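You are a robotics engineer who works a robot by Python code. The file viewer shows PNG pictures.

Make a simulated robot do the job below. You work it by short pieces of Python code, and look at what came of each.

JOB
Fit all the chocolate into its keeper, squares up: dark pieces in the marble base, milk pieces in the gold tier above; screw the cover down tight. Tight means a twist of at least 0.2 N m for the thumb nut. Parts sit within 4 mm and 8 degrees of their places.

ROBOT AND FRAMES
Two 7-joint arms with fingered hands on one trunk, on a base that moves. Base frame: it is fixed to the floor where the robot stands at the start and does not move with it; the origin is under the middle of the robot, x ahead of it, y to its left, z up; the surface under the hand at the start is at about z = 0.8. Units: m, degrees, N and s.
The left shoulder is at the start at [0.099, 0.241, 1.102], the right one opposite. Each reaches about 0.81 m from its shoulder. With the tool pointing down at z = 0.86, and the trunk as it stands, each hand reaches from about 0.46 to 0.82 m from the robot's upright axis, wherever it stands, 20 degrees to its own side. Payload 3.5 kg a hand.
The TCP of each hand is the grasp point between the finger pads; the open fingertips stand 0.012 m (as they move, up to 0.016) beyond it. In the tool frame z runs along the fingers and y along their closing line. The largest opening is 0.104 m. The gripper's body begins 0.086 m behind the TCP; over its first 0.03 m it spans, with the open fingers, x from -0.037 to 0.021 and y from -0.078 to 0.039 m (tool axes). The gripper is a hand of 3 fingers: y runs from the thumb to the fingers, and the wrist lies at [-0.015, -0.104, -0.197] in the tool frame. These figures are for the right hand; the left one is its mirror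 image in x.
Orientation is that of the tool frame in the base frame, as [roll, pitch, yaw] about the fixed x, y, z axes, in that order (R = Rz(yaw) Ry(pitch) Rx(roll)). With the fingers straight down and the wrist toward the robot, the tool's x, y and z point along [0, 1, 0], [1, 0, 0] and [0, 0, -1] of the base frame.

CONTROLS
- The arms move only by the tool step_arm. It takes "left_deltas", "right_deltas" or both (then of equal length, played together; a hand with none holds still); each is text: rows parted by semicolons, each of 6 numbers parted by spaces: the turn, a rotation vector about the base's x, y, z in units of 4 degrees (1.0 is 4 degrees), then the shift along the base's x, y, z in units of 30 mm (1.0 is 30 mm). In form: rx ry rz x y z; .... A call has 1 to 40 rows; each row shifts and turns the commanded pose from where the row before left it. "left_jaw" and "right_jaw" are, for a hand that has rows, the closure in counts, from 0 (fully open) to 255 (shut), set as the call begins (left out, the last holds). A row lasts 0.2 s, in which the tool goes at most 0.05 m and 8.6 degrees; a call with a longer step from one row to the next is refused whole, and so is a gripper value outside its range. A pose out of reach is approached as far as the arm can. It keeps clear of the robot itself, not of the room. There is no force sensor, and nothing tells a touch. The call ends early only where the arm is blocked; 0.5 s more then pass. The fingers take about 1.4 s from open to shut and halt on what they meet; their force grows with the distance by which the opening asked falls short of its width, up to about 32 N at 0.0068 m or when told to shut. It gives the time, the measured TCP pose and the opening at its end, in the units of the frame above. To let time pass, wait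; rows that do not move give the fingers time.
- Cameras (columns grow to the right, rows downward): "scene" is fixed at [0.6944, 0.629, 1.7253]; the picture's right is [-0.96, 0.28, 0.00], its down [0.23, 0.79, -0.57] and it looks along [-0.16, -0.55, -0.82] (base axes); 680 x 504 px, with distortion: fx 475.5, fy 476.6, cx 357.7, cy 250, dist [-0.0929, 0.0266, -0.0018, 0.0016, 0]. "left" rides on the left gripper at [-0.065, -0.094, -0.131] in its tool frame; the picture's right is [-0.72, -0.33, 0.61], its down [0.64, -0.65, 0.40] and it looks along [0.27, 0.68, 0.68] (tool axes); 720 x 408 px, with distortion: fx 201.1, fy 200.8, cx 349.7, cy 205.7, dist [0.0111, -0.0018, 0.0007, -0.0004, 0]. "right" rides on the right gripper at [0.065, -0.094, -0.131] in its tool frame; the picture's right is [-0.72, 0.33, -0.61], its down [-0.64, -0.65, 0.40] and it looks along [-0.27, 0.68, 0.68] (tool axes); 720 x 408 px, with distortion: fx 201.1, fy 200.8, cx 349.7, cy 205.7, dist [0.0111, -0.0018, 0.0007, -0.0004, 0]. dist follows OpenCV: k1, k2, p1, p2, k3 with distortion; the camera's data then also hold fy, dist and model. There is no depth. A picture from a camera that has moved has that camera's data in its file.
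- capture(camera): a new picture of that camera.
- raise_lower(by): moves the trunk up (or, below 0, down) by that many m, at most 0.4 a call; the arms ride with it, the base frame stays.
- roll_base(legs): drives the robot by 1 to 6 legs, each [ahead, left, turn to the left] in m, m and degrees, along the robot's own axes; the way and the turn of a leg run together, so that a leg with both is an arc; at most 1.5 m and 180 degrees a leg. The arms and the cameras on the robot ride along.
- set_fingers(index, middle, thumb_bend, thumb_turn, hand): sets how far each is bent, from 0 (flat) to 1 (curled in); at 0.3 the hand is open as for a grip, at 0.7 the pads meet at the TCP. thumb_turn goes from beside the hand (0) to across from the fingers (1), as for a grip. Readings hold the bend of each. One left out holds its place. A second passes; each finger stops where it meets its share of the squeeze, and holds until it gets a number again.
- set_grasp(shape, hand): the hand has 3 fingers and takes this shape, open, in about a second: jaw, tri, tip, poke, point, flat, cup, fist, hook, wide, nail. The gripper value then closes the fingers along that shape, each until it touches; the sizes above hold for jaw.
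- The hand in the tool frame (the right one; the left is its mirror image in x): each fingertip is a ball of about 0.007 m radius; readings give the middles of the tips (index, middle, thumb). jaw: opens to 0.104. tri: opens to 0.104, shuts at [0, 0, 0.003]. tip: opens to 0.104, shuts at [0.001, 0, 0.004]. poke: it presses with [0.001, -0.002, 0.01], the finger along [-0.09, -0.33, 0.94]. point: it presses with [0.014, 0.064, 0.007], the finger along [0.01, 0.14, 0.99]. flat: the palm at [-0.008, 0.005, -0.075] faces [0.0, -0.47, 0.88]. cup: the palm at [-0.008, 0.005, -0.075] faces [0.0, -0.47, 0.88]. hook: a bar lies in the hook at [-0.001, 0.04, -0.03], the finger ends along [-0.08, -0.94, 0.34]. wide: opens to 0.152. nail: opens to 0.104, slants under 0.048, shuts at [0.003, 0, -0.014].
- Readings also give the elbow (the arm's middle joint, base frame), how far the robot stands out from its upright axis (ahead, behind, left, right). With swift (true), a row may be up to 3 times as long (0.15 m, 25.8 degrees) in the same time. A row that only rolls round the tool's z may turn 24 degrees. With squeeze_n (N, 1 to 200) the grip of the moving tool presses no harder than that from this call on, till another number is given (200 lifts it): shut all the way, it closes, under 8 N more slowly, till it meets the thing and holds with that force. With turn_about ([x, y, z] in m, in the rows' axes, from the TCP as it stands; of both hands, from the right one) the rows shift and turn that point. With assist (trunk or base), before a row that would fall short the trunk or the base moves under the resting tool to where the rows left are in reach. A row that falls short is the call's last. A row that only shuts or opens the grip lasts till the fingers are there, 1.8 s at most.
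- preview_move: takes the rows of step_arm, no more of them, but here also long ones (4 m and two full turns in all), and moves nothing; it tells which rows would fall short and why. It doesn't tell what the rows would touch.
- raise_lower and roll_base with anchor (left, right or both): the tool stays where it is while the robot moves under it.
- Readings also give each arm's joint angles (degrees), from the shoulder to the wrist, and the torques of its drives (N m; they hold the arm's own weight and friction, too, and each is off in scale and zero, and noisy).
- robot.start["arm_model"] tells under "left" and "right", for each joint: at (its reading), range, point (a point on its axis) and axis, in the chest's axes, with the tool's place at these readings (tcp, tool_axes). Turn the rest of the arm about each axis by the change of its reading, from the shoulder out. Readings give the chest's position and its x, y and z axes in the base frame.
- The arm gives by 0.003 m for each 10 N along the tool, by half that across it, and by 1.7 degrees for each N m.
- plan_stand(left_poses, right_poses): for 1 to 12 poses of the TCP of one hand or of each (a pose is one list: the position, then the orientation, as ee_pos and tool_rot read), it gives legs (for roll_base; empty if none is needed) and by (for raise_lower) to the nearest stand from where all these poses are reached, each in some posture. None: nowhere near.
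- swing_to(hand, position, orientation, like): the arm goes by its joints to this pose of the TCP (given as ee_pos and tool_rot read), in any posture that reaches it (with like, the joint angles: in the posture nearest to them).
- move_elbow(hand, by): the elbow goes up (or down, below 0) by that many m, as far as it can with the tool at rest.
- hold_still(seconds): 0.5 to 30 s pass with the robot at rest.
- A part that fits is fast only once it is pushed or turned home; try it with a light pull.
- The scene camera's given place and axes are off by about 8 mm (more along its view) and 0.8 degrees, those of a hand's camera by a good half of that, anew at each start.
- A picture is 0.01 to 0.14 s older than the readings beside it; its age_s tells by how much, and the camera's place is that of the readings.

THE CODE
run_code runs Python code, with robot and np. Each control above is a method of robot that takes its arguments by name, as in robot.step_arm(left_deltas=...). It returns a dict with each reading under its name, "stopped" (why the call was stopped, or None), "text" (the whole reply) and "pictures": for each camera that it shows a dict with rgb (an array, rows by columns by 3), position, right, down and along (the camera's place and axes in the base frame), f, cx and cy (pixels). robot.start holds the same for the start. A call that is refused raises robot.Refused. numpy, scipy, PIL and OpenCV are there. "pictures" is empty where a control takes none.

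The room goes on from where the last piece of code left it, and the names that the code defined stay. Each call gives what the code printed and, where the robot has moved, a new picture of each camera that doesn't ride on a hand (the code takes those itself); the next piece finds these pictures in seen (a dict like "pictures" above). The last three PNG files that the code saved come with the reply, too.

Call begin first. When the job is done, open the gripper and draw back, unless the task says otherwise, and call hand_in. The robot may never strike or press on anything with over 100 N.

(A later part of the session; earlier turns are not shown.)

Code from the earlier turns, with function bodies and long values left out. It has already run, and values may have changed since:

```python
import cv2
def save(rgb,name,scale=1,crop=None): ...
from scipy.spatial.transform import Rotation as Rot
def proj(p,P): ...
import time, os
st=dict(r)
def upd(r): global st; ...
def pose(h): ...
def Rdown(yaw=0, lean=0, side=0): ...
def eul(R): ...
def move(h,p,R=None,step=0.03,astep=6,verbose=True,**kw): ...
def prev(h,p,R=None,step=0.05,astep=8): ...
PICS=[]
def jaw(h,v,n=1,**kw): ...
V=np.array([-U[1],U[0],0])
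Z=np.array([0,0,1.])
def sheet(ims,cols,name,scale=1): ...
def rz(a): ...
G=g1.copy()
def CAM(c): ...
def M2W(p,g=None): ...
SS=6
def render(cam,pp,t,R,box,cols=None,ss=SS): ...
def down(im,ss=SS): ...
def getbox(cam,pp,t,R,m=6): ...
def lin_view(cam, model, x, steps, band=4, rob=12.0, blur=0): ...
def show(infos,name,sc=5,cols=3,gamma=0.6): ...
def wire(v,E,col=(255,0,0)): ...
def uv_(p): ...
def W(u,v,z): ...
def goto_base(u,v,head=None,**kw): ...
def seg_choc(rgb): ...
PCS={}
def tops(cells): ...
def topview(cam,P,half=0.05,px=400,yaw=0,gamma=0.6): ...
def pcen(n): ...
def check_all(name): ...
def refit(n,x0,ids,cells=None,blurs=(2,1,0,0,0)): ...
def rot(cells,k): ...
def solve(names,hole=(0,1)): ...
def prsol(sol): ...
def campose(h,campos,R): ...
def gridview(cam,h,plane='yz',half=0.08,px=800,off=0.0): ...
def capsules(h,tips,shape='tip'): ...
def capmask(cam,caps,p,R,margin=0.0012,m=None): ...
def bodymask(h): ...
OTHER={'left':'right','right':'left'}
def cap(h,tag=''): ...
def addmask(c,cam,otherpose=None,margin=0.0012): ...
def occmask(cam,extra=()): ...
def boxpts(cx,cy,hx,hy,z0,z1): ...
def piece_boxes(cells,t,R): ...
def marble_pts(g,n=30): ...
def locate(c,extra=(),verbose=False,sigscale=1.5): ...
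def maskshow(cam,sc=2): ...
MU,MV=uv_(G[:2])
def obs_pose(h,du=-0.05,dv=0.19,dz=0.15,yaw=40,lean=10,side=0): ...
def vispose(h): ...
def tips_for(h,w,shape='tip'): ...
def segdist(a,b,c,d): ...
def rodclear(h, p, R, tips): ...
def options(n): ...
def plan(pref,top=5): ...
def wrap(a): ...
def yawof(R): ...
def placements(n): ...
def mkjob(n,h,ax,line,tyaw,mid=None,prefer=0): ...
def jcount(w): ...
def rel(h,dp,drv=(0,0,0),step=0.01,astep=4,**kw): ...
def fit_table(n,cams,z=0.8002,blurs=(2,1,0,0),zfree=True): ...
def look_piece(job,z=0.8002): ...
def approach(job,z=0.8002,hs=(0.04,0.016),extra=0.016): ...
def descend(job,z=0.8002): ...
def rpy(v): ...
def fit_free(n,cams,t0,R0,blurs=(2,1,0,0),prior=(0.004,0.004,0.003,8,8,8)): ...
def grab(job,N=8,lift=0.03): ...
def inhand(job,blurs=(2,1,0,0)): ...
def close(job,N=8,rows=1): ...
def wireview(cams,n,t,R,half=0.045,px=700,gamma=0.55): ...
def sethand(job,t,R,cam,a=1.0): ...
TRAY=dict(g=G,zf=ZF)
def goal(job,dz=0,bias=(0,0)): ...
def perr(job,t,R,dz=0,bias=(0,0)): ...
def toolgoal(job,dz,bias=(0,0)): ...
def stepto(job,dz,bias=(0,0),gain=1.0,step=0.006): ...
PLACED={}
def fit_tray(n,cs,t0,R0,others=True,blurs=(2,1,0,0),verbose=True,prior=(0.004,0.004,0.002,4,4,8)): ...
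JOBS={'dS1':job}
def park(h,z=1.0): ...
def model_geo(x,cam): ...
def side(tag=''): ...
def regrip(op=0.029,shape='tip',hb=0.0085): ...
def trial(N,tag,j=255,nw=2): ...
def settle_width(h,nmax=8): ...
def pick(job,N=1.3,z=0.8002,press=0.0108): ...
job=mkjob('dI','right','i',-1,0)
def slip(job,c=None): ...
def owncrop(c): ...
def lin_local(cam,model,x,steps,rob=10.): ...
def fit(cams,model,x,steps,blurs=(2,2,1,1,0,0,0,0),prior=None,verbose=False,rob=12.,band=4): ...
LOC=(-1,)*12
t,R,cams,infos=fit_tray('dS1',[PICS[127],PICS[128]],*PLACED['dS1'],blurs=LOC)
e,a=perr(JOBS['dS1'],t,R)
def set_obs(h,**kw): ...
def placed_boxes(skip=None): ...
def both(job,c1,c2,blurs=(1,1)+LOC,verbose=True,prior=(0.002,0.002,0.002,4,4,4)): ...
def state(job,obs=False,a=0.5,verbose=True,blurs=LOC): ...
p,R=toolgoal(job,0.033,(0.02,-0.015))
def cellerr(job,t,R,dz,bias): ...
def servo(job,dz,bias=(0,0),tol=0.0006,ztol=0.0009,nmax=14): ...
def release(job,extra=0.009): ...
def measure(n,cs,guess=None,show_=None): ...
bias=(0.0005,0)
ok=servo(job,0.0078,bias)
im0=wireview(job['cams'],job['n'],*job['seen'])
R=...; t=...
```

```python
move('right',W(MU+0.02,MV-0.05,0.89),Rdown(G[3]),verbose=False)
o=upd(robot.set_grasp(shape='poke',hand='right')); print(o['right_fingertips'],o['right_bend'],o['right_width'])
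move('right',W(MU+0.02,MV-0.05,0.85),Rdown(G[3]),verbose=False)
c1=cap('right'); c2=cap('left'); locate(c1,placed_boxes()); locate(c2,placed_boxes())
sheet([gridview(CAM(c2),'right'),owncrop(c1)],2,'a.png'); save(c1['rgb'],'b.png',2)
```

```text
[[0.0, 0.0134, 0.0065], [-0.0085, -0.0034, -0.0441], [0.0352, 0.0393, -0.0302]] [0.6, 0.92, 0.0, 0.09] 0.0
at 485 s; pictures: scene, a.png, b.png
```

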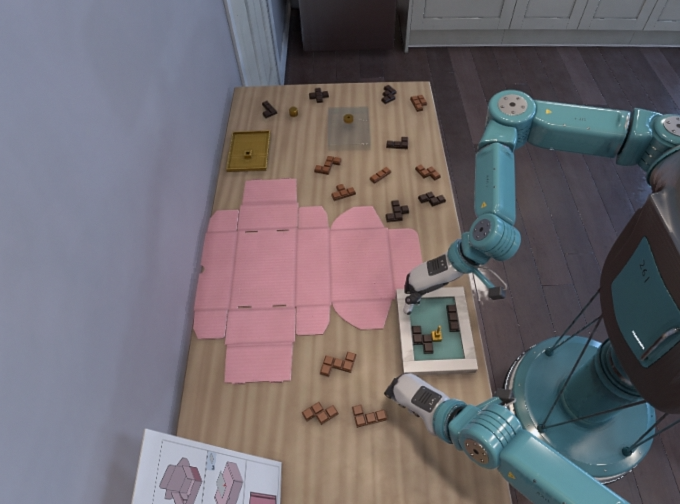

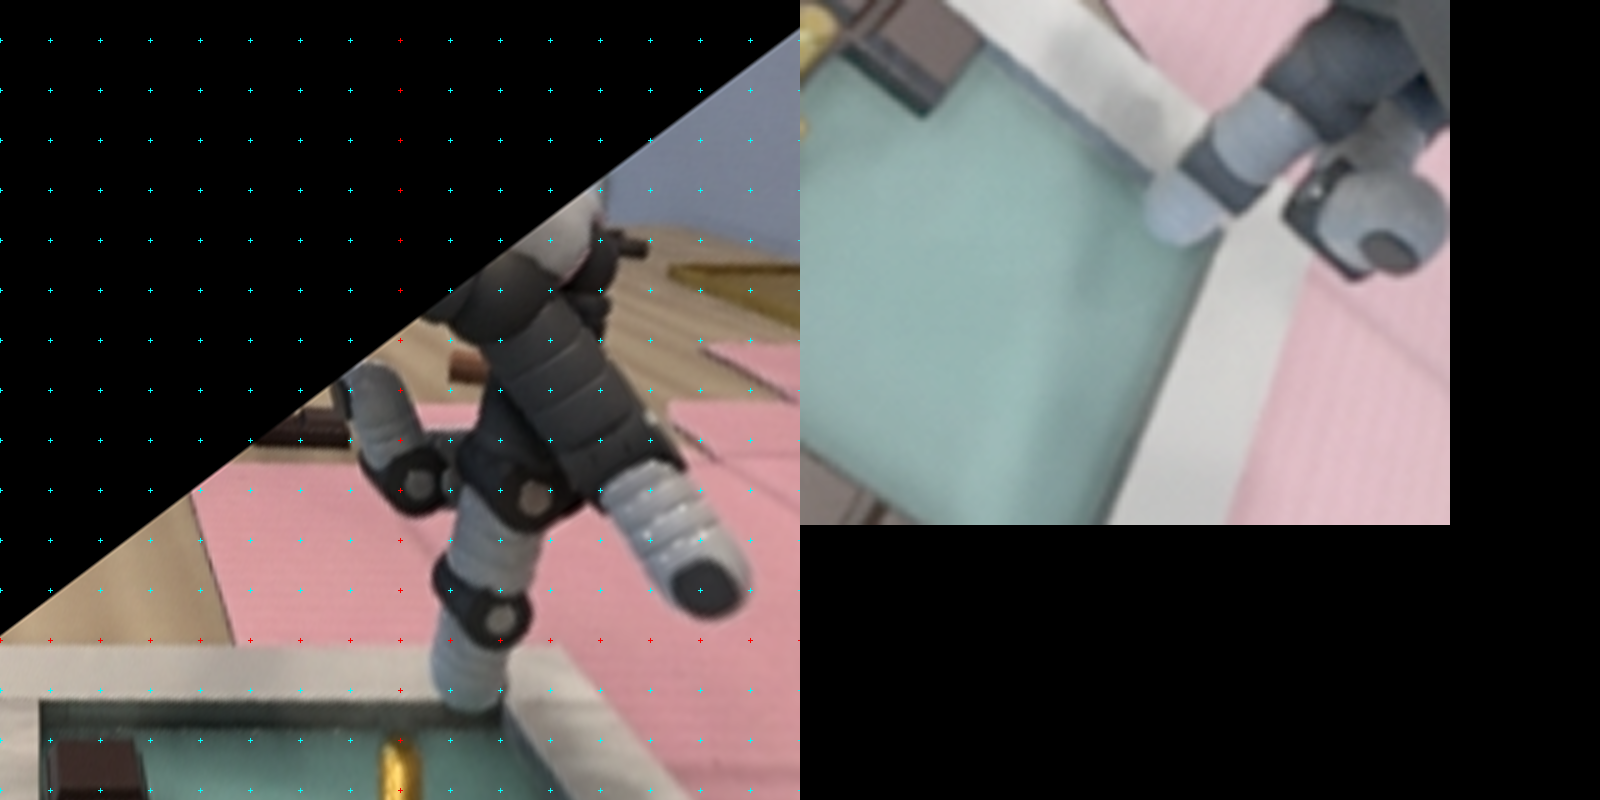

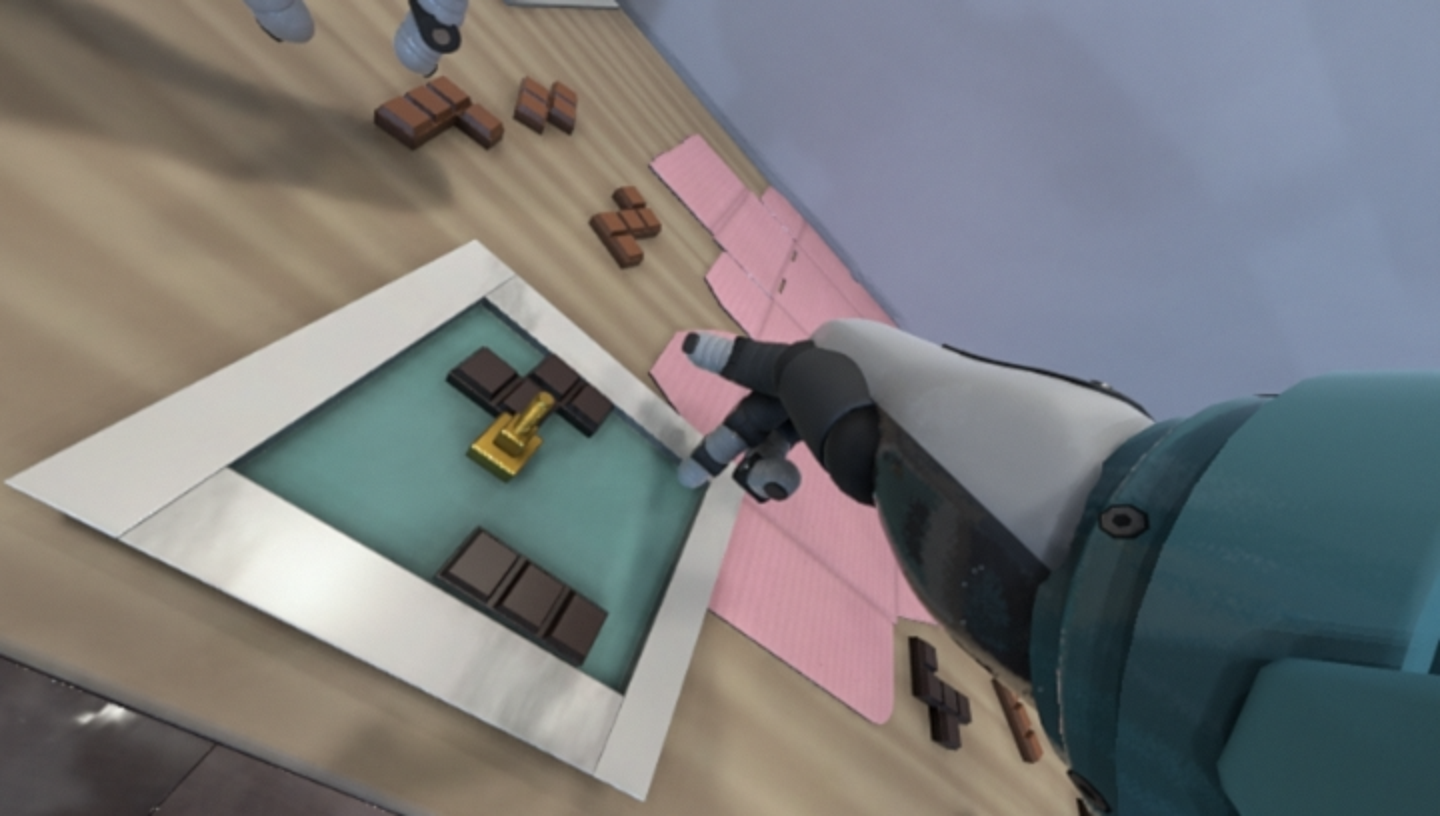

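```python
rel('right',[0,0,0.04])
o=jaw('right',255,squeeze_n=10); upd(robot.hold_still(seconds=1.0)); print(st['right_fingertips'],st['right_bend'])
rel('right',[0,0,-0.04]); print(st['right_fingertips'],st['right_bend'])
c1=cap('right'); c2=cap('left'); locate(c1,placed_boxes()); locate(c2,placed_boxes())
sheet([gridview(CAM(c2),'right'),owncrop(c1)],2,'a.png'); save(c1['rgb'],'b.png',2)
```

```text
[[0.0003, 0.0118, 0.0063], [-0.0092, -0.0031, -0.048], [0.0345, 0.0393, -0.0309]] [0.61, 0.93, 0.0, 0.09]
[[0.0003, 0.0118, 0.0063], [-0.0092, -0.0031, -0.048], [0.0359, 0.0386, -0.0301]] [0.61, 0.93, 0.0, 0.08]
at 489 s; pictures: scene, a.png, b.png
```

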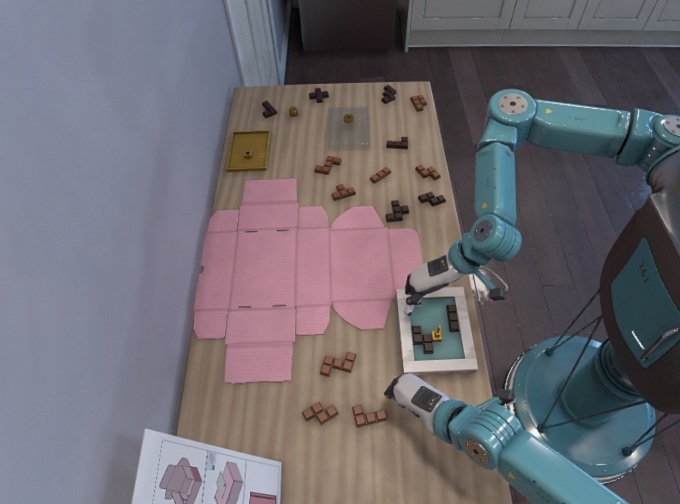

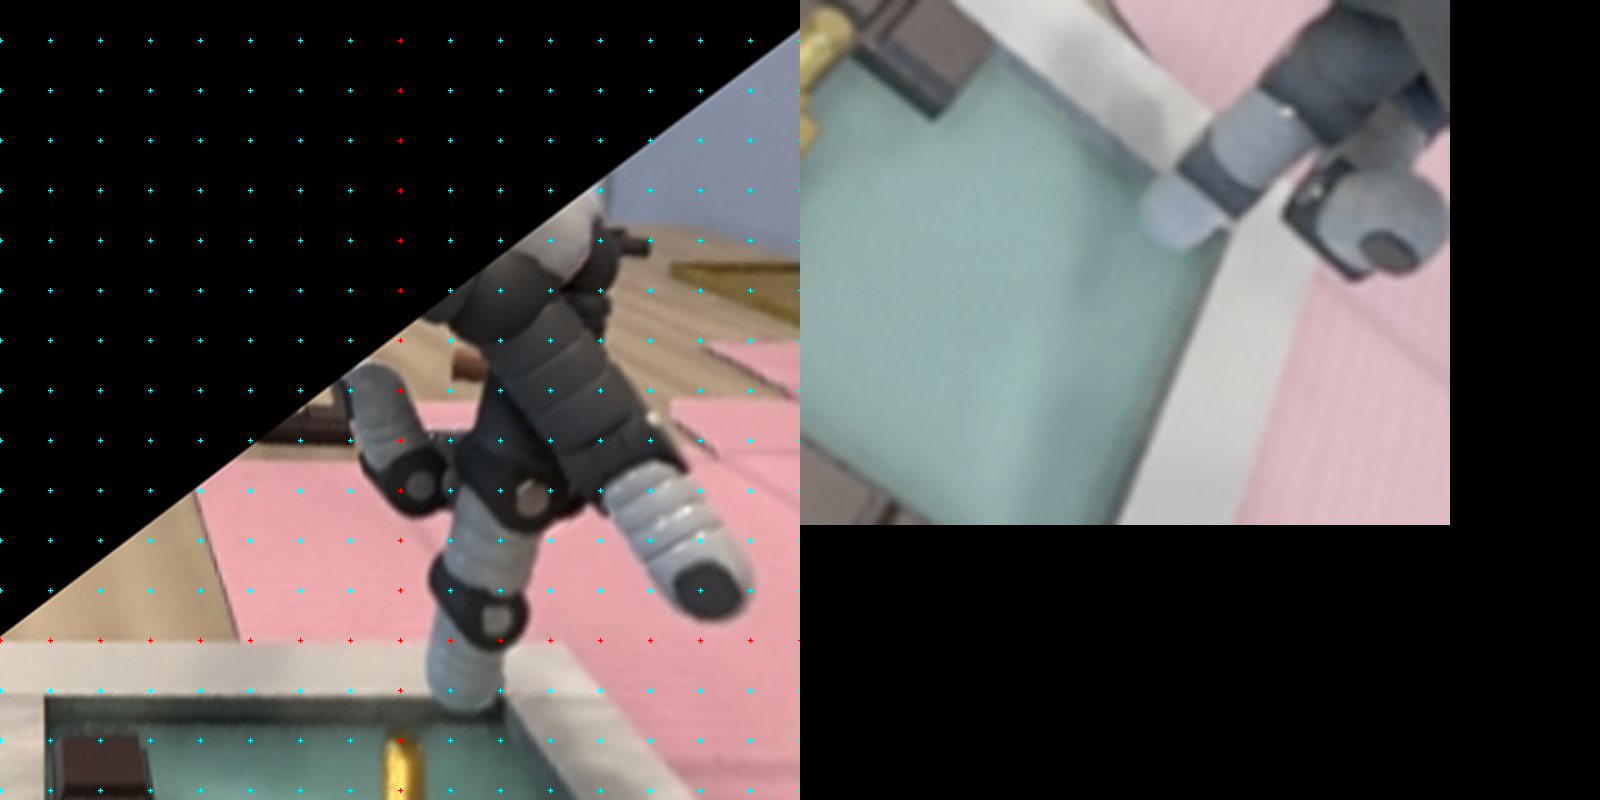

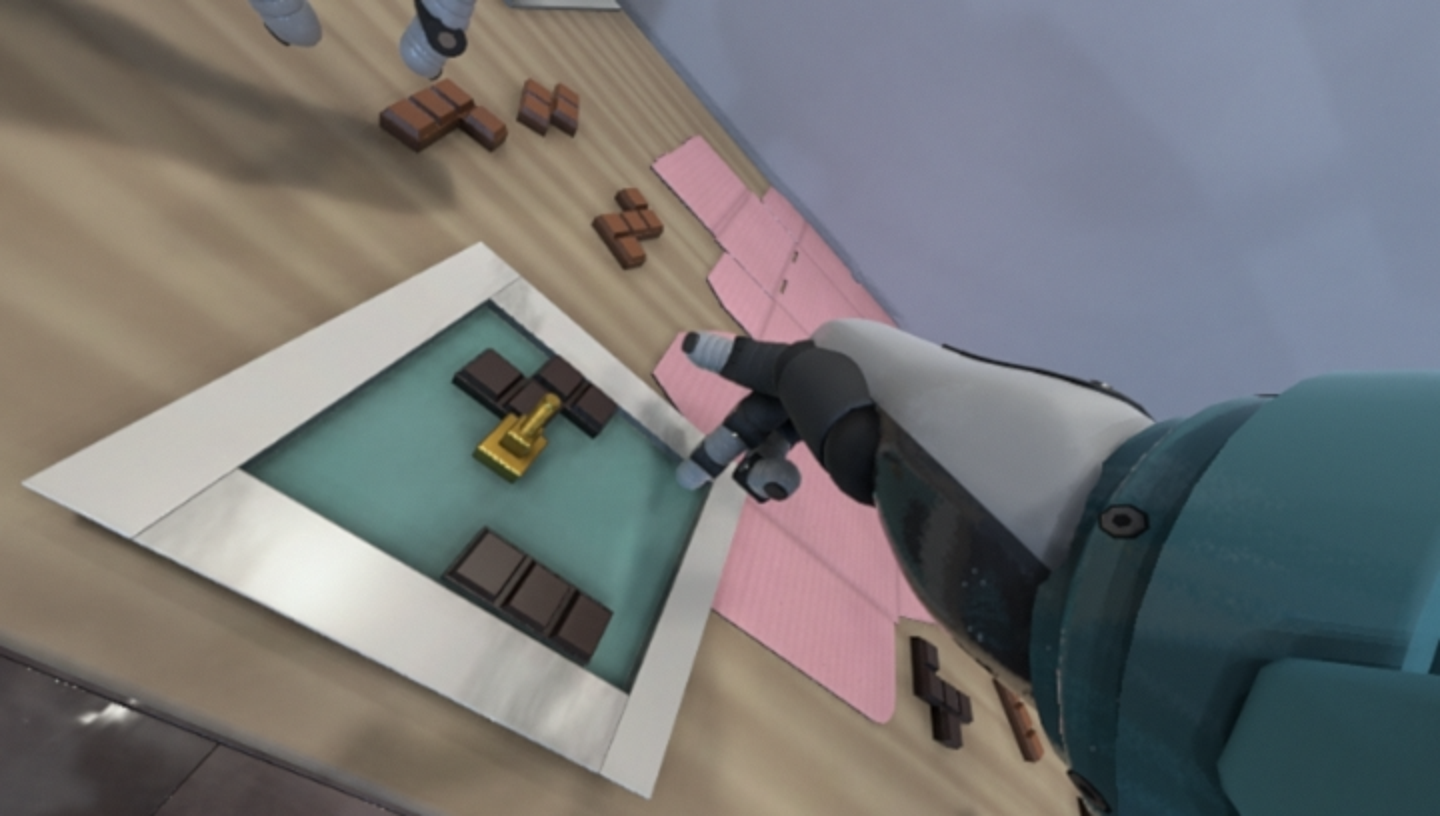

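```python
_caps=capsules
def capsules(h,tips,shape='tip'):
    sg=1 if h=='right' else -1
    T=np.array(tips,float)*[sg,1,1]
    if T[2][0]<0.02: return _caps(h,tips)
    ix,md,th=T; A=np.array
    d=ix+[0.001,0.003,-0.014]; p=A([0.006,0.022,-0.034]); m=A([0.013,0.031,-0.075]); a=A([-0.010,0.002,-0.033]); b=A([-0.011,0.028,-0.033])
    C=[(ix,d,0.0076),(d,p,0.0092),(p,m,0.0098),(md,a,0.0075),(a,b,0.0085),(b,A([-0.011,0.03,-0.075]),0.0098),
       (th,th+[-0.003,-0.014,-0.016],0.0085),(th+[-0.003,-0.014,-0.016],A([0.027,0.005,-0.075]),0.0105),(A([0.027,0.003,-0.08]),A([0.015,-0.02,-0.10]),0.016),
       (A([0,0.02,-0.09]),A([-0.005,-0.05,-0.13]),0.024),(A([-0.01,-0.06,-0.145]),A([-0.015,-0.104,-0.197]),0.04)]
    return [(a*[sg,1,1],b*[sg,1,1],r) for a,b,r in C]
def W2M(p,g=None):
    g=G if g is None else g
    return (np.asarray(p,float)-[g[0],g[1],0])@rz(g[3])
def tipvec(h):
    return np.array(st[h+'_fingertips'][0])
def fstate(h):
    c=cap(h,'push'); locate(c,placed_boxes()); cam=CAM(c)
    return c,cam,W2M(cam['tcp']+cam['R']@tipvec(h),TRAY['g'])
def fgoto(h,q,R,tol=0.0008,nmax=4,step=0.006):
    # q: fingertip centre in tray coords (z absolute)
    for it in range(nmax+1):
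        c,cam,f=fstate(h); e=np.array(q)-f
        if abs(e).max()<tol or it==nmax: break
        dr=Rot.from_matrix(R@cam['R'].T).as_rotvec(degrees=True)
        rel(h,M2W(q,TRAY['g'])-R@tipvec(h)-cam['tcp'],dr,step=step)
    return c,f
def fclear(h,q,R):
    p=W2M(M2W(q,TRAY['g'])-R@tipvec(h)); return rodclear(h,p,rz(-G[3])@R,st[h+'_fingertips'])
def fhover(h,q,R,z=None):
    # travel above the rod, then come down to z
    p,_=pose(h); tgt=M2W(q,TRAY['g'])-R@tipvec(h); zs=0.893
    if p[2]<zs-0.002: move(h,[p[0],p[1],zs],None,verbose=False,step=0.012)
    t=prev(h,[tgt[0],tgt[1],zs],R)
    if 'every row' not in t: raise RuntimeError(t)
    move(h,[tgt[0],tgt[1],zs],R,verbose=False)
    fgoto(h,[q[0],q[1],TRAY['zf']+0.026 if z is None else z],R,tol=0.0015,nmax=2,step=0.012)
def meas1(n,c,verbose=True,prior=(0.003,0.003,0.0001,0.2,0.2,4)):
    job=JOBS[n]; t0,R0=PLACED[n]
    yw=np.degrees(np.arctan2(R0[1,0],R0[0,0])); t0=np.r_[t0[:2],TRAY['zf']]; R0=rz(yw)
    t,R,cams,infos=fit_tray(n,[c],t0,R0,blurs=(2,1,1)+LOC,prior=prior); PLACED[n]=(t,R)
    e,a=perr(job,t,R)
    if verbose: print('   ',n,'off',np.round(e[:2]*1e3,2),'yaw %.1f'%a[2],'rms %.1f'%infos[0]['rms'])
    return e,a
def push(h,n,at,d,want,R,hb=0.0100,gap=0.002,tol=0.00035,nmax=7,lift=True):
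    # at: point on the piece's face (tray cells, nominal place); d: unit push direction; want: wanted offset along d (m)
    job=JOBS[n]; d=np.r_[d,0.]; at=np.r_[np.array(at,float)*0.02,0]; tg,Rg=goal(job); loc=Rg.T@(M2W(at+TRAY['zf']*Z,TRAY['g'])-tg)
    def face(): t,Rr=PLACED[n]; return W2M(t+Rr@loc,TRAY['g'])
    reff=np.sqrt(0.007**2-(hb-0.0072)**2)-0.0006
    q=face()-d*(reff+gap+0.0006); q[2]=TRAY['zf']+hb
    cl=min(fclear(h,q,R),fclear(h,q+d*(gap+max(0,want-(face()-at)@d)+0.002),R)); print('rod clearance %.1f'%(cl*1e3))
    if cl<0.002: raise RuntimeError('too near the rod')
    fhover(h,q,R); fgoto(h,q+0.009*Z,R,tol=0.001,nmax=2); c,f=fgoto(h,q,R,tol=0.0012,nmax=2,step=0.004)
    stall=0; last=None
    for it in range(nmax):
        meas1(n,c); rem=want-(face()-at)@d; free=(face()-f)@d-reff
        print('    finger gap %.2f remaining %.2f z %.1f'%(free*1e3,rem*1e3,(f[2]-TRAY['zf'])*1e3))
        if rem<tol or free<-0.0022: break
        stp=max(free,0)+(rem-0.0006 if rem>0.0013 else 0.0005)
        rel(h,rz(TRAY['g'][3])@(d*stp+Z*0.5*(q[2]-f[2])),step=0.003); c,cam,f=fstate(h)
    rel(h,rz(TRAY['g'][3])@(-d*0.002))
    if lift: rel(h,[0,0,0.02],step=0.006); c,cam,f=fstate(h); meas1(n,c)
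    return c
rel('left',0.04*V+0.02*Z)
c=push('right','dS1',(1.2,2.5),(0,-1),0.0,Rdown(G[3]))
save(maskshow(addmask(c,CAM(c))),'a.png')
```

```text
rod clearance 17.0
    dS1 off [-0.94  5.12] yaw -0.6 rms 2.8
    finger gap 1.48 remaining 5.18 z 10.0
    dS1 off [-0.55  2.02] yaw 0.2 rms 3.0
    finger gap -0.47 remaining 2.00 z 9.9
    dS1 off [-0.63  0.68] yaw 0.8 rms 2.8
    finger gap -0.45 remaining 0.60 z 9.8
    dS1 off [-0.67 -0.1 ] yaw 1.2 rms 2.9
    finger gap -0.66 remaining -0.23 z 10.8
    dS1 off [-0.6  -0.17] yaw 1.0 rms 2.8
at 503 s; pictures: scene, a.png
```

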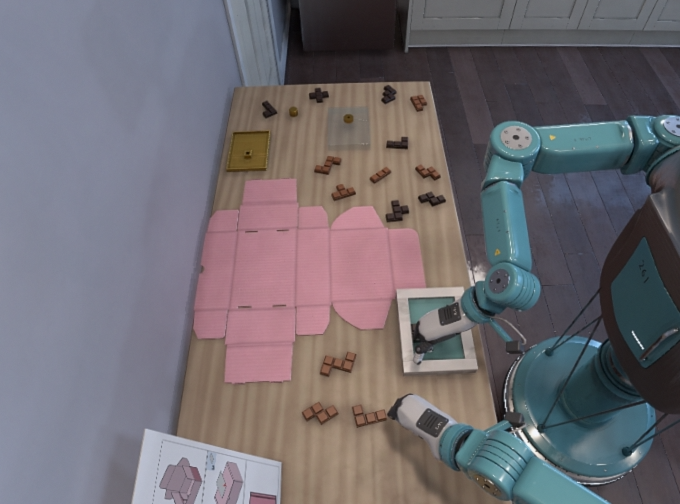

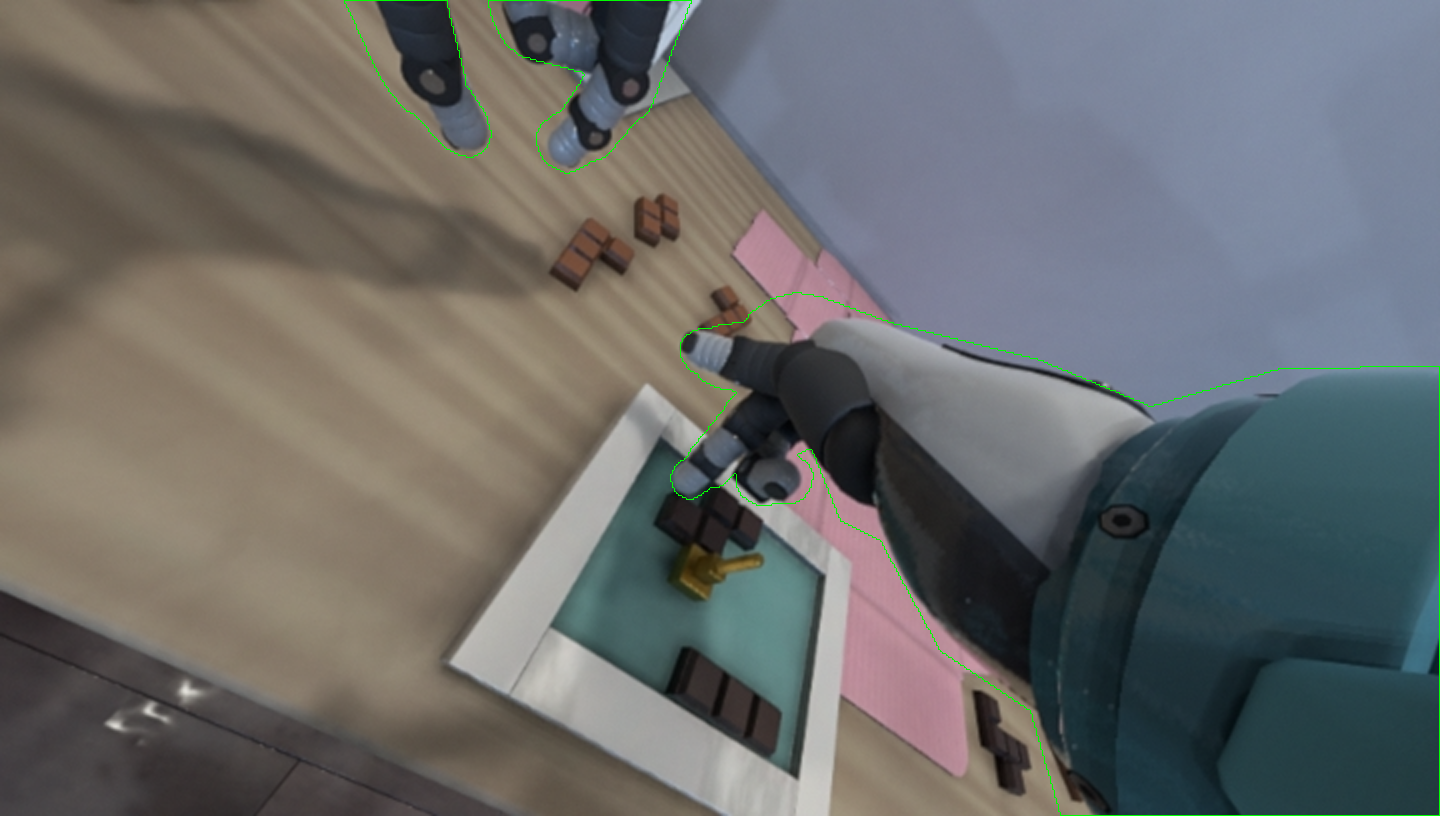

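```python
def bestR(h,qs,yaws=(0,20,-20,40,-40,60,80),need=0.007):
    sg=1 if h=='right' else -1; best=None
    for y in yaws:
        R=Rdown(G[3]+sg*y); cl=min(fclear(h,q,R) for q in qs)
        if cl>need: return R
        if best is None or cl>best[0]: best=(cl,R)
    return best[1]
def apush(h,n,at,d,want,**kw):
    q=np.r_[np.array(at)*0.02-np.array(d)*0.009,TRAY['zf']+0.01]
    return push(h,n,at,d,want,bestR(h,[q,q+np.r_[d,0]*0.005]),**kw)
c=apush('right','dI',(-1.5,-1),(-1,0),0.0007)
def rects(cells,t,R,e=0.0006):
    # slab outline as corner arrays (n,4,2) in tray coords
    S=set(cells); out=[]; a=0.01-e
    for i,j in cells:
        for di,dj in((0,0),(1,0),(0,1)):
            if (i+di,j+dj) in S:
                x0,x1,y0,y1=i*0.02-a,(i+di)*0.02+a,j*0.02-a,(j+dj)*0.02+a
                out.append(W2M(np.array([[x0,y0,0],[x1,y0,0],[x1,y1,0],[x0,y1,0]])@R.T+t,TRAY['g'])[:,:2])
    return np.array(out)
def rdist(A,B):
    # separation of convex quads (max over face normals), all pairs -> min
    def half(A,B):
        E=np.roll(A,-1,1)-A; N=np.stack([E[...,1],-E[...,0]],-1); N/=np.linalg.norm(N,axis=-1,keepdims=True)
        return (np.einsum('aek,bvk->abev',N,B)-np.einsum('aek,aek->ae',N,A)[:,None,:,None]).min(-1).max(-1)
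    return np.maximum(half(A,B),half(B,A).T).min()
WALL=[0.0504,0.0704]; HUB=0.009
def gaps(n,t,R,names=None):
    A=rects(PCS[n]['cells'],t,R); P=A.reshape(-1,2)
    out={'wall':min((WALL[0]-abs(P[:,0])).min(),(WALL[1]-abs(P[:,1])).min()),'post':rdist(A,np.array([[[-HUB,0.02-HUB],[HUB,0.02-HUB],[HUB,0.02+HUB],[-HUB,0.02+HUB]]]))}
    for m in PLACED:
        if m!=n and m[0]==n[0]: out[m]=rdist(A,rects(PCS[m]['cells'],*PLACED[m]))
    return out
def bestbias(job,cap_=0.0017):
    best=None
    for bx in np.arange(-0.002,0.00201,0.0002):
        for by in np.arange(-0.002,0.00201,0.0002):
            g=gaps(job['n'],*goal(job,0,(bx,by))); v=np.array(list(g.values()))
            s=min(v.min(),cap_)-0.12*np.hypot(bx,by)
            if best is None or s>best[0]: best=(s,(bx,by),g)
    print('bias',np.round(np.array(best[1])*1e3,1),{k:round(v*1e3,1) for k,v in best[2].items() if v<0.004}); return best[1]
jobL1=mkjob('dL1','left','j',1,-90); print(jobL1); bestbias(jobL1)
jobL2=mkjob('dL2','right','i',3,0); print(jobL2); bestbias(jobL2)
def gpose(job,z=0.812):
    q=PCS[job['n']]['x']; return np.r_[q[:2],z]+rz(q[2])@job['gl'],Rdown(q[2]+job['gy'])
for j in(jobL1,jobL2):
    p,R=gpose(j); print(j['n'],uv_(p),robot.plan_stand(**{j['h']+'_poses':[list(map(float,np.r_[p,eul(R)])),list(map(float,np.r_[p+0.1*Z,eul(R)]))]})['text'])
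```

```text
rod clearance 9.5
    dI off [ 2.8  -0.21] yaw -0.3 rms 4.8
    finger gap 1.51 remaining 3.50 z 11.1
    dI off [3.08 0.02] yaw -0.1 rms 5.1
    finger gap -3.92 remaining 3.78 z 9.0
    dI off [ 2.48 -0.09] yaw -0.1 rms 4.6
{'n': 'dL1', 'h': 'left', 'k': 2, 'd': (2, -3), 'gl': array([0.016, 0.   , 0.   ]), 'gy': -270, 'pickyaw': np.float64(81.48700423070363), 'w': 0.018000000000000002, 'tyaw': -90}
bias [-0.8  0.8] {'wall': np.float64(1.8)}
{'n': 'dL2', 'h': 'right', 'k': 2, 'd': (2, 3), 'gl': array([0.02 , 0.004, 0.   ]), 'gy': -180, 'pickyaw': np.float64(121.41061865953736), 'w': 0.057999999999999996, 'tyaw': 0}
bias [0. 0.] {'wall': np.float64(1.0), 'dS1': np.float64(1.0)}
dL1 [ 0.3714 -0.1836] legs: [[0.225, -0.6, 0.0]]
by: 0.0
dL2 [ 0.7372 -0.363 ] legs: [[0.675, -1.05, 0.0], [0.0, 0.0, 15.0]]
by: 0.0
at 514 s; pictures: scene
```

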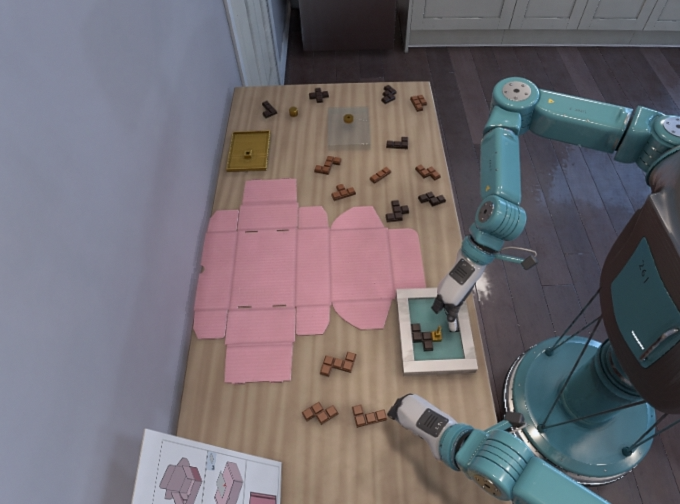

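```python
def render(cam,pp,t,R,box,cols=None,ss=SS):
    lay,lab,Vv,Nn,Cc=pp
    cl=R.T@(cam['position']-t)
    vis=((cl-Vv[:,0])*Nn).sum(1)>0
    dist=np.linalg.norm(Cc[:,:2]-cl[:2],axis=1)
    order=[i for i in np.lexsort((-dist,lay)) if vis[i]]
    Pw=Vv@R.T+t; x0,y0,x1,y1=box
    toq=lambda P: np.round(((proj(cam,P)-[x0,y0]+0.5)*ss-0.5)*16).astype(np.int32)
    q=toq(Pw)
    im=np.zeros(((y1-y0)*ss,(x1-x0)*ss)+(() if cols is None else (4,)),np.uint8)
    col=(lambda i:int(lab[i])+1) if cols is None else (lambda i:cols[lab[i]])
    rim=cam.get('rim')
    if rim is not None and Pw[...,2].min()<rim[0,2]:
        for i in order:
            if lay[i]==0: cv2.fillConvexPoly(im,q[i],col(i),8,4)
        key=(box,ss)
        if cam.get('_rk')!=key:
            k=np.zeros(im.shape[:2],np.uint8); cv2.fillPoly(k,[toq(rim)],1,8,4); cam['_rk']=key; cam['_rm']=k
        im=cv2.bitwise_and(im,im,mask=cam['_rm'])
        P2=Pw.copy(); P2[...,2]=np.where((lay==0)[:,None],np.maximum(P2[...,2],rim[0,2]),P2[...,2]); q=toq(P2)
    for i in order: cv2.fillConvexPoly(im,q[i],col(i),8,4)
    return im
TRAY['rim']=0.826
def rimpoly():
    a,b=WALL; c=np.array([[a,b],[-a,b],[-a,-b],[a,-b],[a,b]]); P=np.vstack([c[k]+(c[k+1]-c[k])*np.linspace(0,1,6,endpoint=False)[:,None] for k in range(4)])
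    return M2W(np.c_[P,np.full(len(P),TRAY['rim'])],TRAY['g'])
def fit_tray(n,cs,t0,R0,others=True,blurs=(2,1,0,0),verbose=True,prior=(0.004,0.004,0.002,4,4,8)):
    cams=[]
    for c in cs:
        if 'loc' not in c: locate(c,placed_boxes(n)+piece_boxes(PCS[n]['cells'],t0,R0))
        cam=addmask(c,CAM(c)); cam['mask']|=cv2.dilate(occmask(cam),np.ones((3,3),np.uint8))>0; cam['rim']=rimpoly(); cams.append(cam)
    t,R,x,sd,infos=fit_free(n,cams,t0,R0,blurs,prior)
    return t,R,cams,infos
def inspect_pose(h,du=-0.01,dv=0,dz=0.205,yaw=35):
    sg=1 if h=='right' else -1; R=Rdown(G[3]+sg*yaw)
    return campose(h,W(MU+du,MV+dv,0.826+dz),R),R
def inspect(h,**kw):
    p,_=pose(h)
    if p[2]<0.891: move(h,[p[0],p[1],0.893],None,verbose=False,step=0.012)
    p,R=inspect_pose(h,**kw); t=prev(h,p,R)
    if 'every row' not in t: raise RuntimeError(t)
    move(h,p,R,verbose=False); c=cap(h,'inspect'); locate(c,placed_boxes(),verbose=True); return c
def trayview(c,names=None,px=1000,half=0.082,gamma=0.55):
    g=TRAY['g']; v=topview(CAM(c),[g[0],g[1],TRAY['zf']+0.0111],half,px,g[3],gamma)
    for n in (names if names is not None else [m for m in PLACED if m[0]==TRAY.get('pref','d')]):
        t,R=PLACED[n]; E=tops(PCS[n]['cells'])@R.T+t
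        cp=CAM(c)['position']; E=cp+(E-cp)*((TRAY['zf']+0.0111-cp[2])/(E[...,2:]-cp[2]))
        wire(v,E,(0,255,0))
    return v['rgb'][int(px*0.1):int(px*0.9)]
c=inspect('right')
PLACED['dI']=goal(JOBS['dI'])
for n in PLACED: meas1(n,c); print({k:round(v*1e3,1) for k,v in gaps(n,*PLACED[n]).items()})
save(trayview(c),'a.png'); save(c['rgb'],'b.png',2)
```

```text
right loc n 162 med 0.05 nz [-0.09  0.52 -0.04] [ 0.06  0.07 -0.01] sd [0.13 0.15 0.14]
    dS1 off [-0.22 -0.41] yaw 1.1 rms 3.7
{'wall': np.float64(0.7), 'post': np.float64(1.2), 'dI': np.float64(41.2)}
    dI off [-0.62 -0.2 ] yaw 0.4 rms 5.1
{'wall': np.float64(0.2), 'post': np.float64(22.4), 'dS1': np.float64(42.0)}
at 517 s; pictures: scene, a.png, b.png
```

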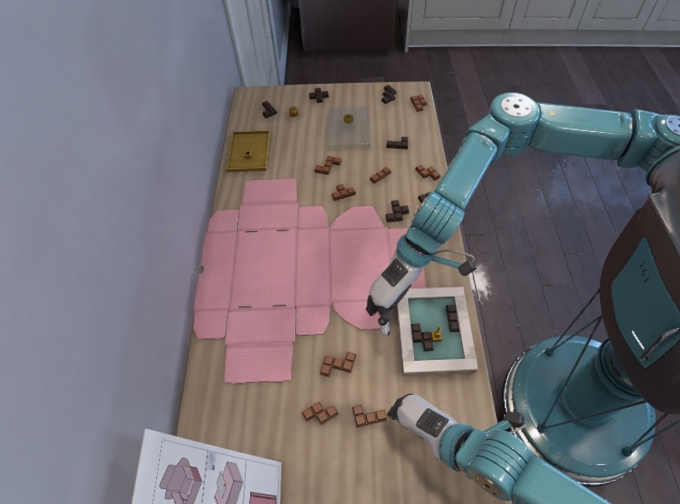

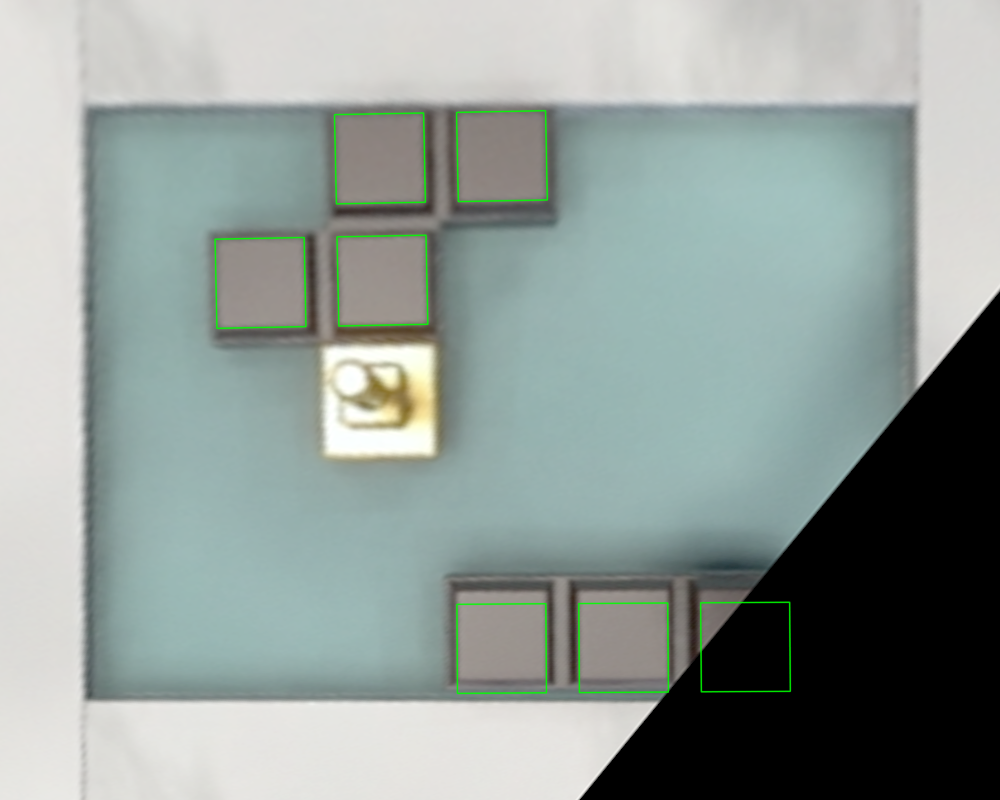

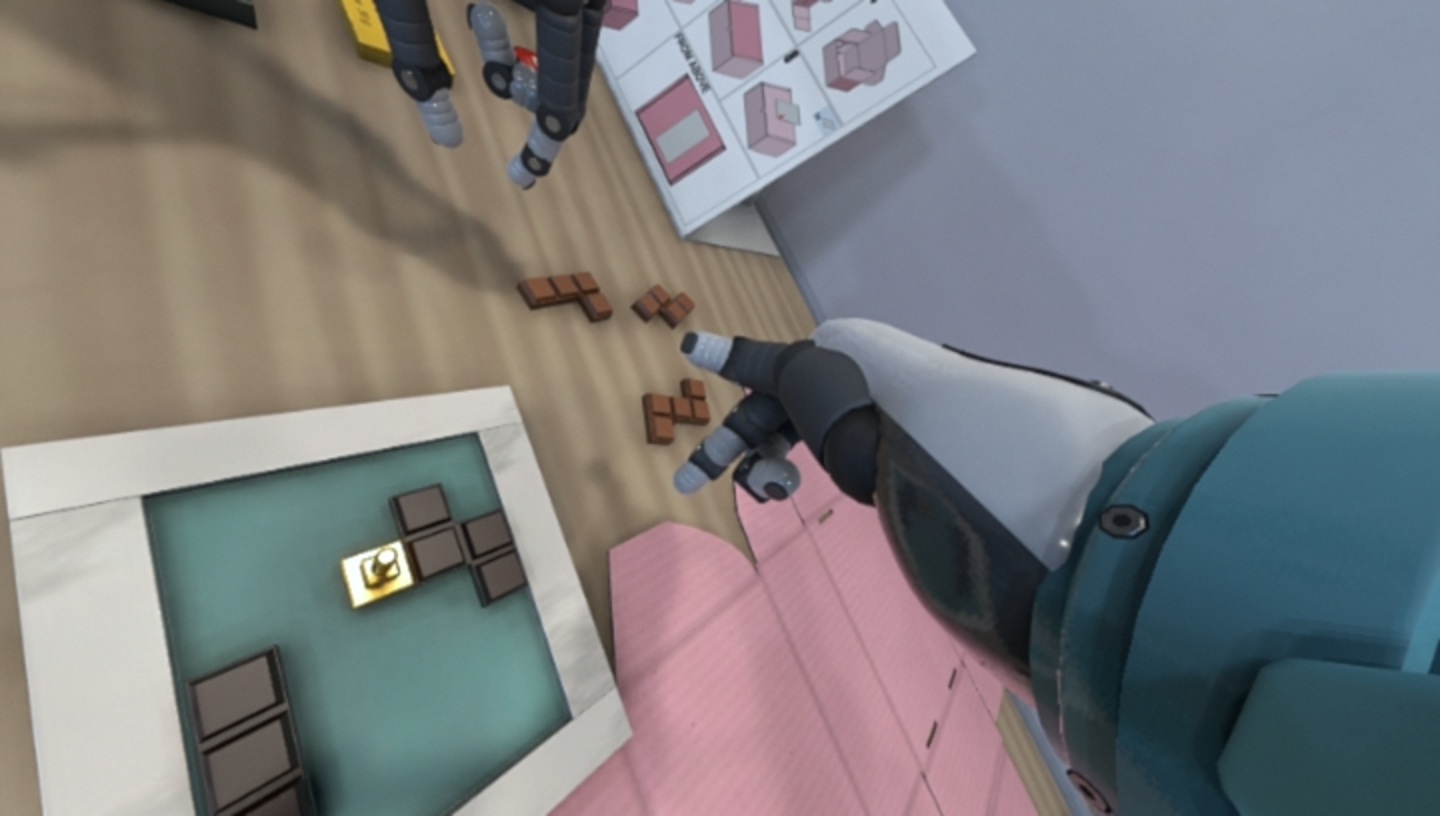

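```python
def pattern_score(cam,pp,t,R,box):
    x0,y0,x1,y1=box; L=render(cam,pp,t,R,box,ss=3)
    L=np.where(L==5,10,L)
    cov=np.stack([down((L==k+1).astype(np.uint8),3) for k in(5,6,7,8,9)],-1); al=cov.sum(-1)
    m=(al>0.93)&~cam['mask'][y0:y1,x0:x1]
    if m.sum()<80: return 0,0
    I=np.log(np.asarray(cam['rgb'][y0:y1,x0:x1],np.float32).mean(-1)+15)[m]
    yy,xx=np.nonzero(m); xx=xx/(x1-x0)*2-1; yy=yy/(y1-y0)*2-1
    B=np.c_[np.ones(len(I)),xx,yy,xx*xx,xx*yy,yy*yy]; A=np.c_[B,cov[m][:,:4]/al[m][:,None]]
    r0=I-B@np.linalg.lstsq(B,I,rcond=None)[0]; r1=I-A@np.linalg.lstsq(A,I,rcond=None)[0]
    return 1-(r1@r1)/(r0@r0),m.sum()
def coarse(n,cams,t0,R0,rng=0.003,yaws=(0,),step=0.00075):
    pp=PCS[n]['pp']; cm=np.r_[np.mean(PCS[n]['cells'],0)*0.02,0]; Rt=rz(TRAY['g'][3]); boxes=[getbox(c,pp,t0,R0,10) for c in cams]
    def sc(dx,dy,a):
        R=rz(a)@R0; t=t0+R0@cm-R@cm+Rt@[dx,dy,0]
        return np.mean([pattern_score(c,pp,t,R,b)[0] for c,b in zip(cams,boxes) if b is not None]),t,R
    gs=np.arange(-rng,rng+1e-6,step); best=max(((sc(dx,dy,a)[0],dx,dy,a) for dx in gs for dy in gs for a in yaws))
    x=np.array(best[1:]); s=best[0]
    for st_ in([0.0004,0.0004,1.2],[0.0002,0.0002,0.6],[0.0001,0.0001,0.3]):
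        for rep in range(4):
            imp=False
            for k in range(3):
                for sg in(1,-1):
                    y=x.copy(); y[k]+=sg*st_[k]; s2=sc(*y)[0]
                    if s2>s: s,x,imp=s2,y,True
            if not imp: break
    return sc(*x)
def traycam(c):
    if 'loc' not in c: locate(c,placed_boxes())
    cam=addmask(c,CAM(c)); cam['mask']|=cv2.dilate(occmask(cam),np.ones((3,3),np.uint8))>0; cam['rim']=rimpoly(); return cam
def flat(n):
    t0,R0=PLACED[n]; cm=np.r_[np.mean(PCS[n]['cells'],0)*0.02,0]; R=rz(np.degrees(np.arctan2(R0[1,0],R0[0,0]))); c=t0+R0@cm
    return np.r_[(c-R@cm)[:2],TRAY['zf']],R
def meas1(n,c,verbose=True,rng=0.003):
    cs=c if isinstance(c,list) else [c]
    s,t,R=coarse(n,[traycam(c) for c in cs],*flat(n),rng=rng); PLACED[n]=(t,R); e,a=perr(JOBS[n],t,R)
    if verbose: print('   ',n,'off',np.round(e[:2]*1e3,2),'yaw %.1f'%a[2],'score %.2f'%s)
    return e,a
c2=cap('left'); t0=time.time()
for cc in [c,c2]+[p for p in PICS if p['tag']=='push'][-4:]:
    print(cc['id'],cc['cam'],cc['tag'])
    for n in PLACED: meas1(n,cc)
print(time.time()-t0)
for n in PLACED: meas1(n,c)
save(trayview(c),'a.png'); sheet(wireview([CAM(c),CAM(c2),CAM([p for p in PICS if p['tag']=='push'][-2])],'dI',*PLACED['dI'],px=600),3,'b.png')
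```

```text
256 right inspect
    dS1 off [-0.32 -0.41] yaw 1.1 score 0.95
    dI off [ 1.53 -0.2 ] yaw 0.4 score 0.91
257 left 
    dS1 off [-0.52 -0.21] yaw 1.1 score 0.81
    dI off [1.43 0.  ] yaw 0.4 score 0.81
252 right push
    dS1 off [-0.52 -0.31] yaw 1.4 score 0.88
    dI off [ 0.68 -0.2 ] yaw -1.4 score 0.44
253 right push
    dS1 off [-1.97 -3.31] yaw 2.9 score 0.33
    dI off [ 1.08 -0.2 ] yaw -2.6 score 0.39
254 right push
    dS1 off [ 1.03 -0.31] yaw 2.9 score 0.00
    dI off [-1.47 -0.3 ] yaw -1.7 score 0.38
255 right push
    dS1 off [-0.57 -0.31] yaw 1.7 score 0.93
    dI off [ 1.53 -0.3 ] yaw -1.1 score 0.50
2.7010786533355713
    dS1 off [-0.37 -0.41] yaw 1.1 score 0.95
    dI off [ 1.53 -0.2 ] yaw 0.4 score 0.91
at 517 s; pictures: a.png, b.png
```

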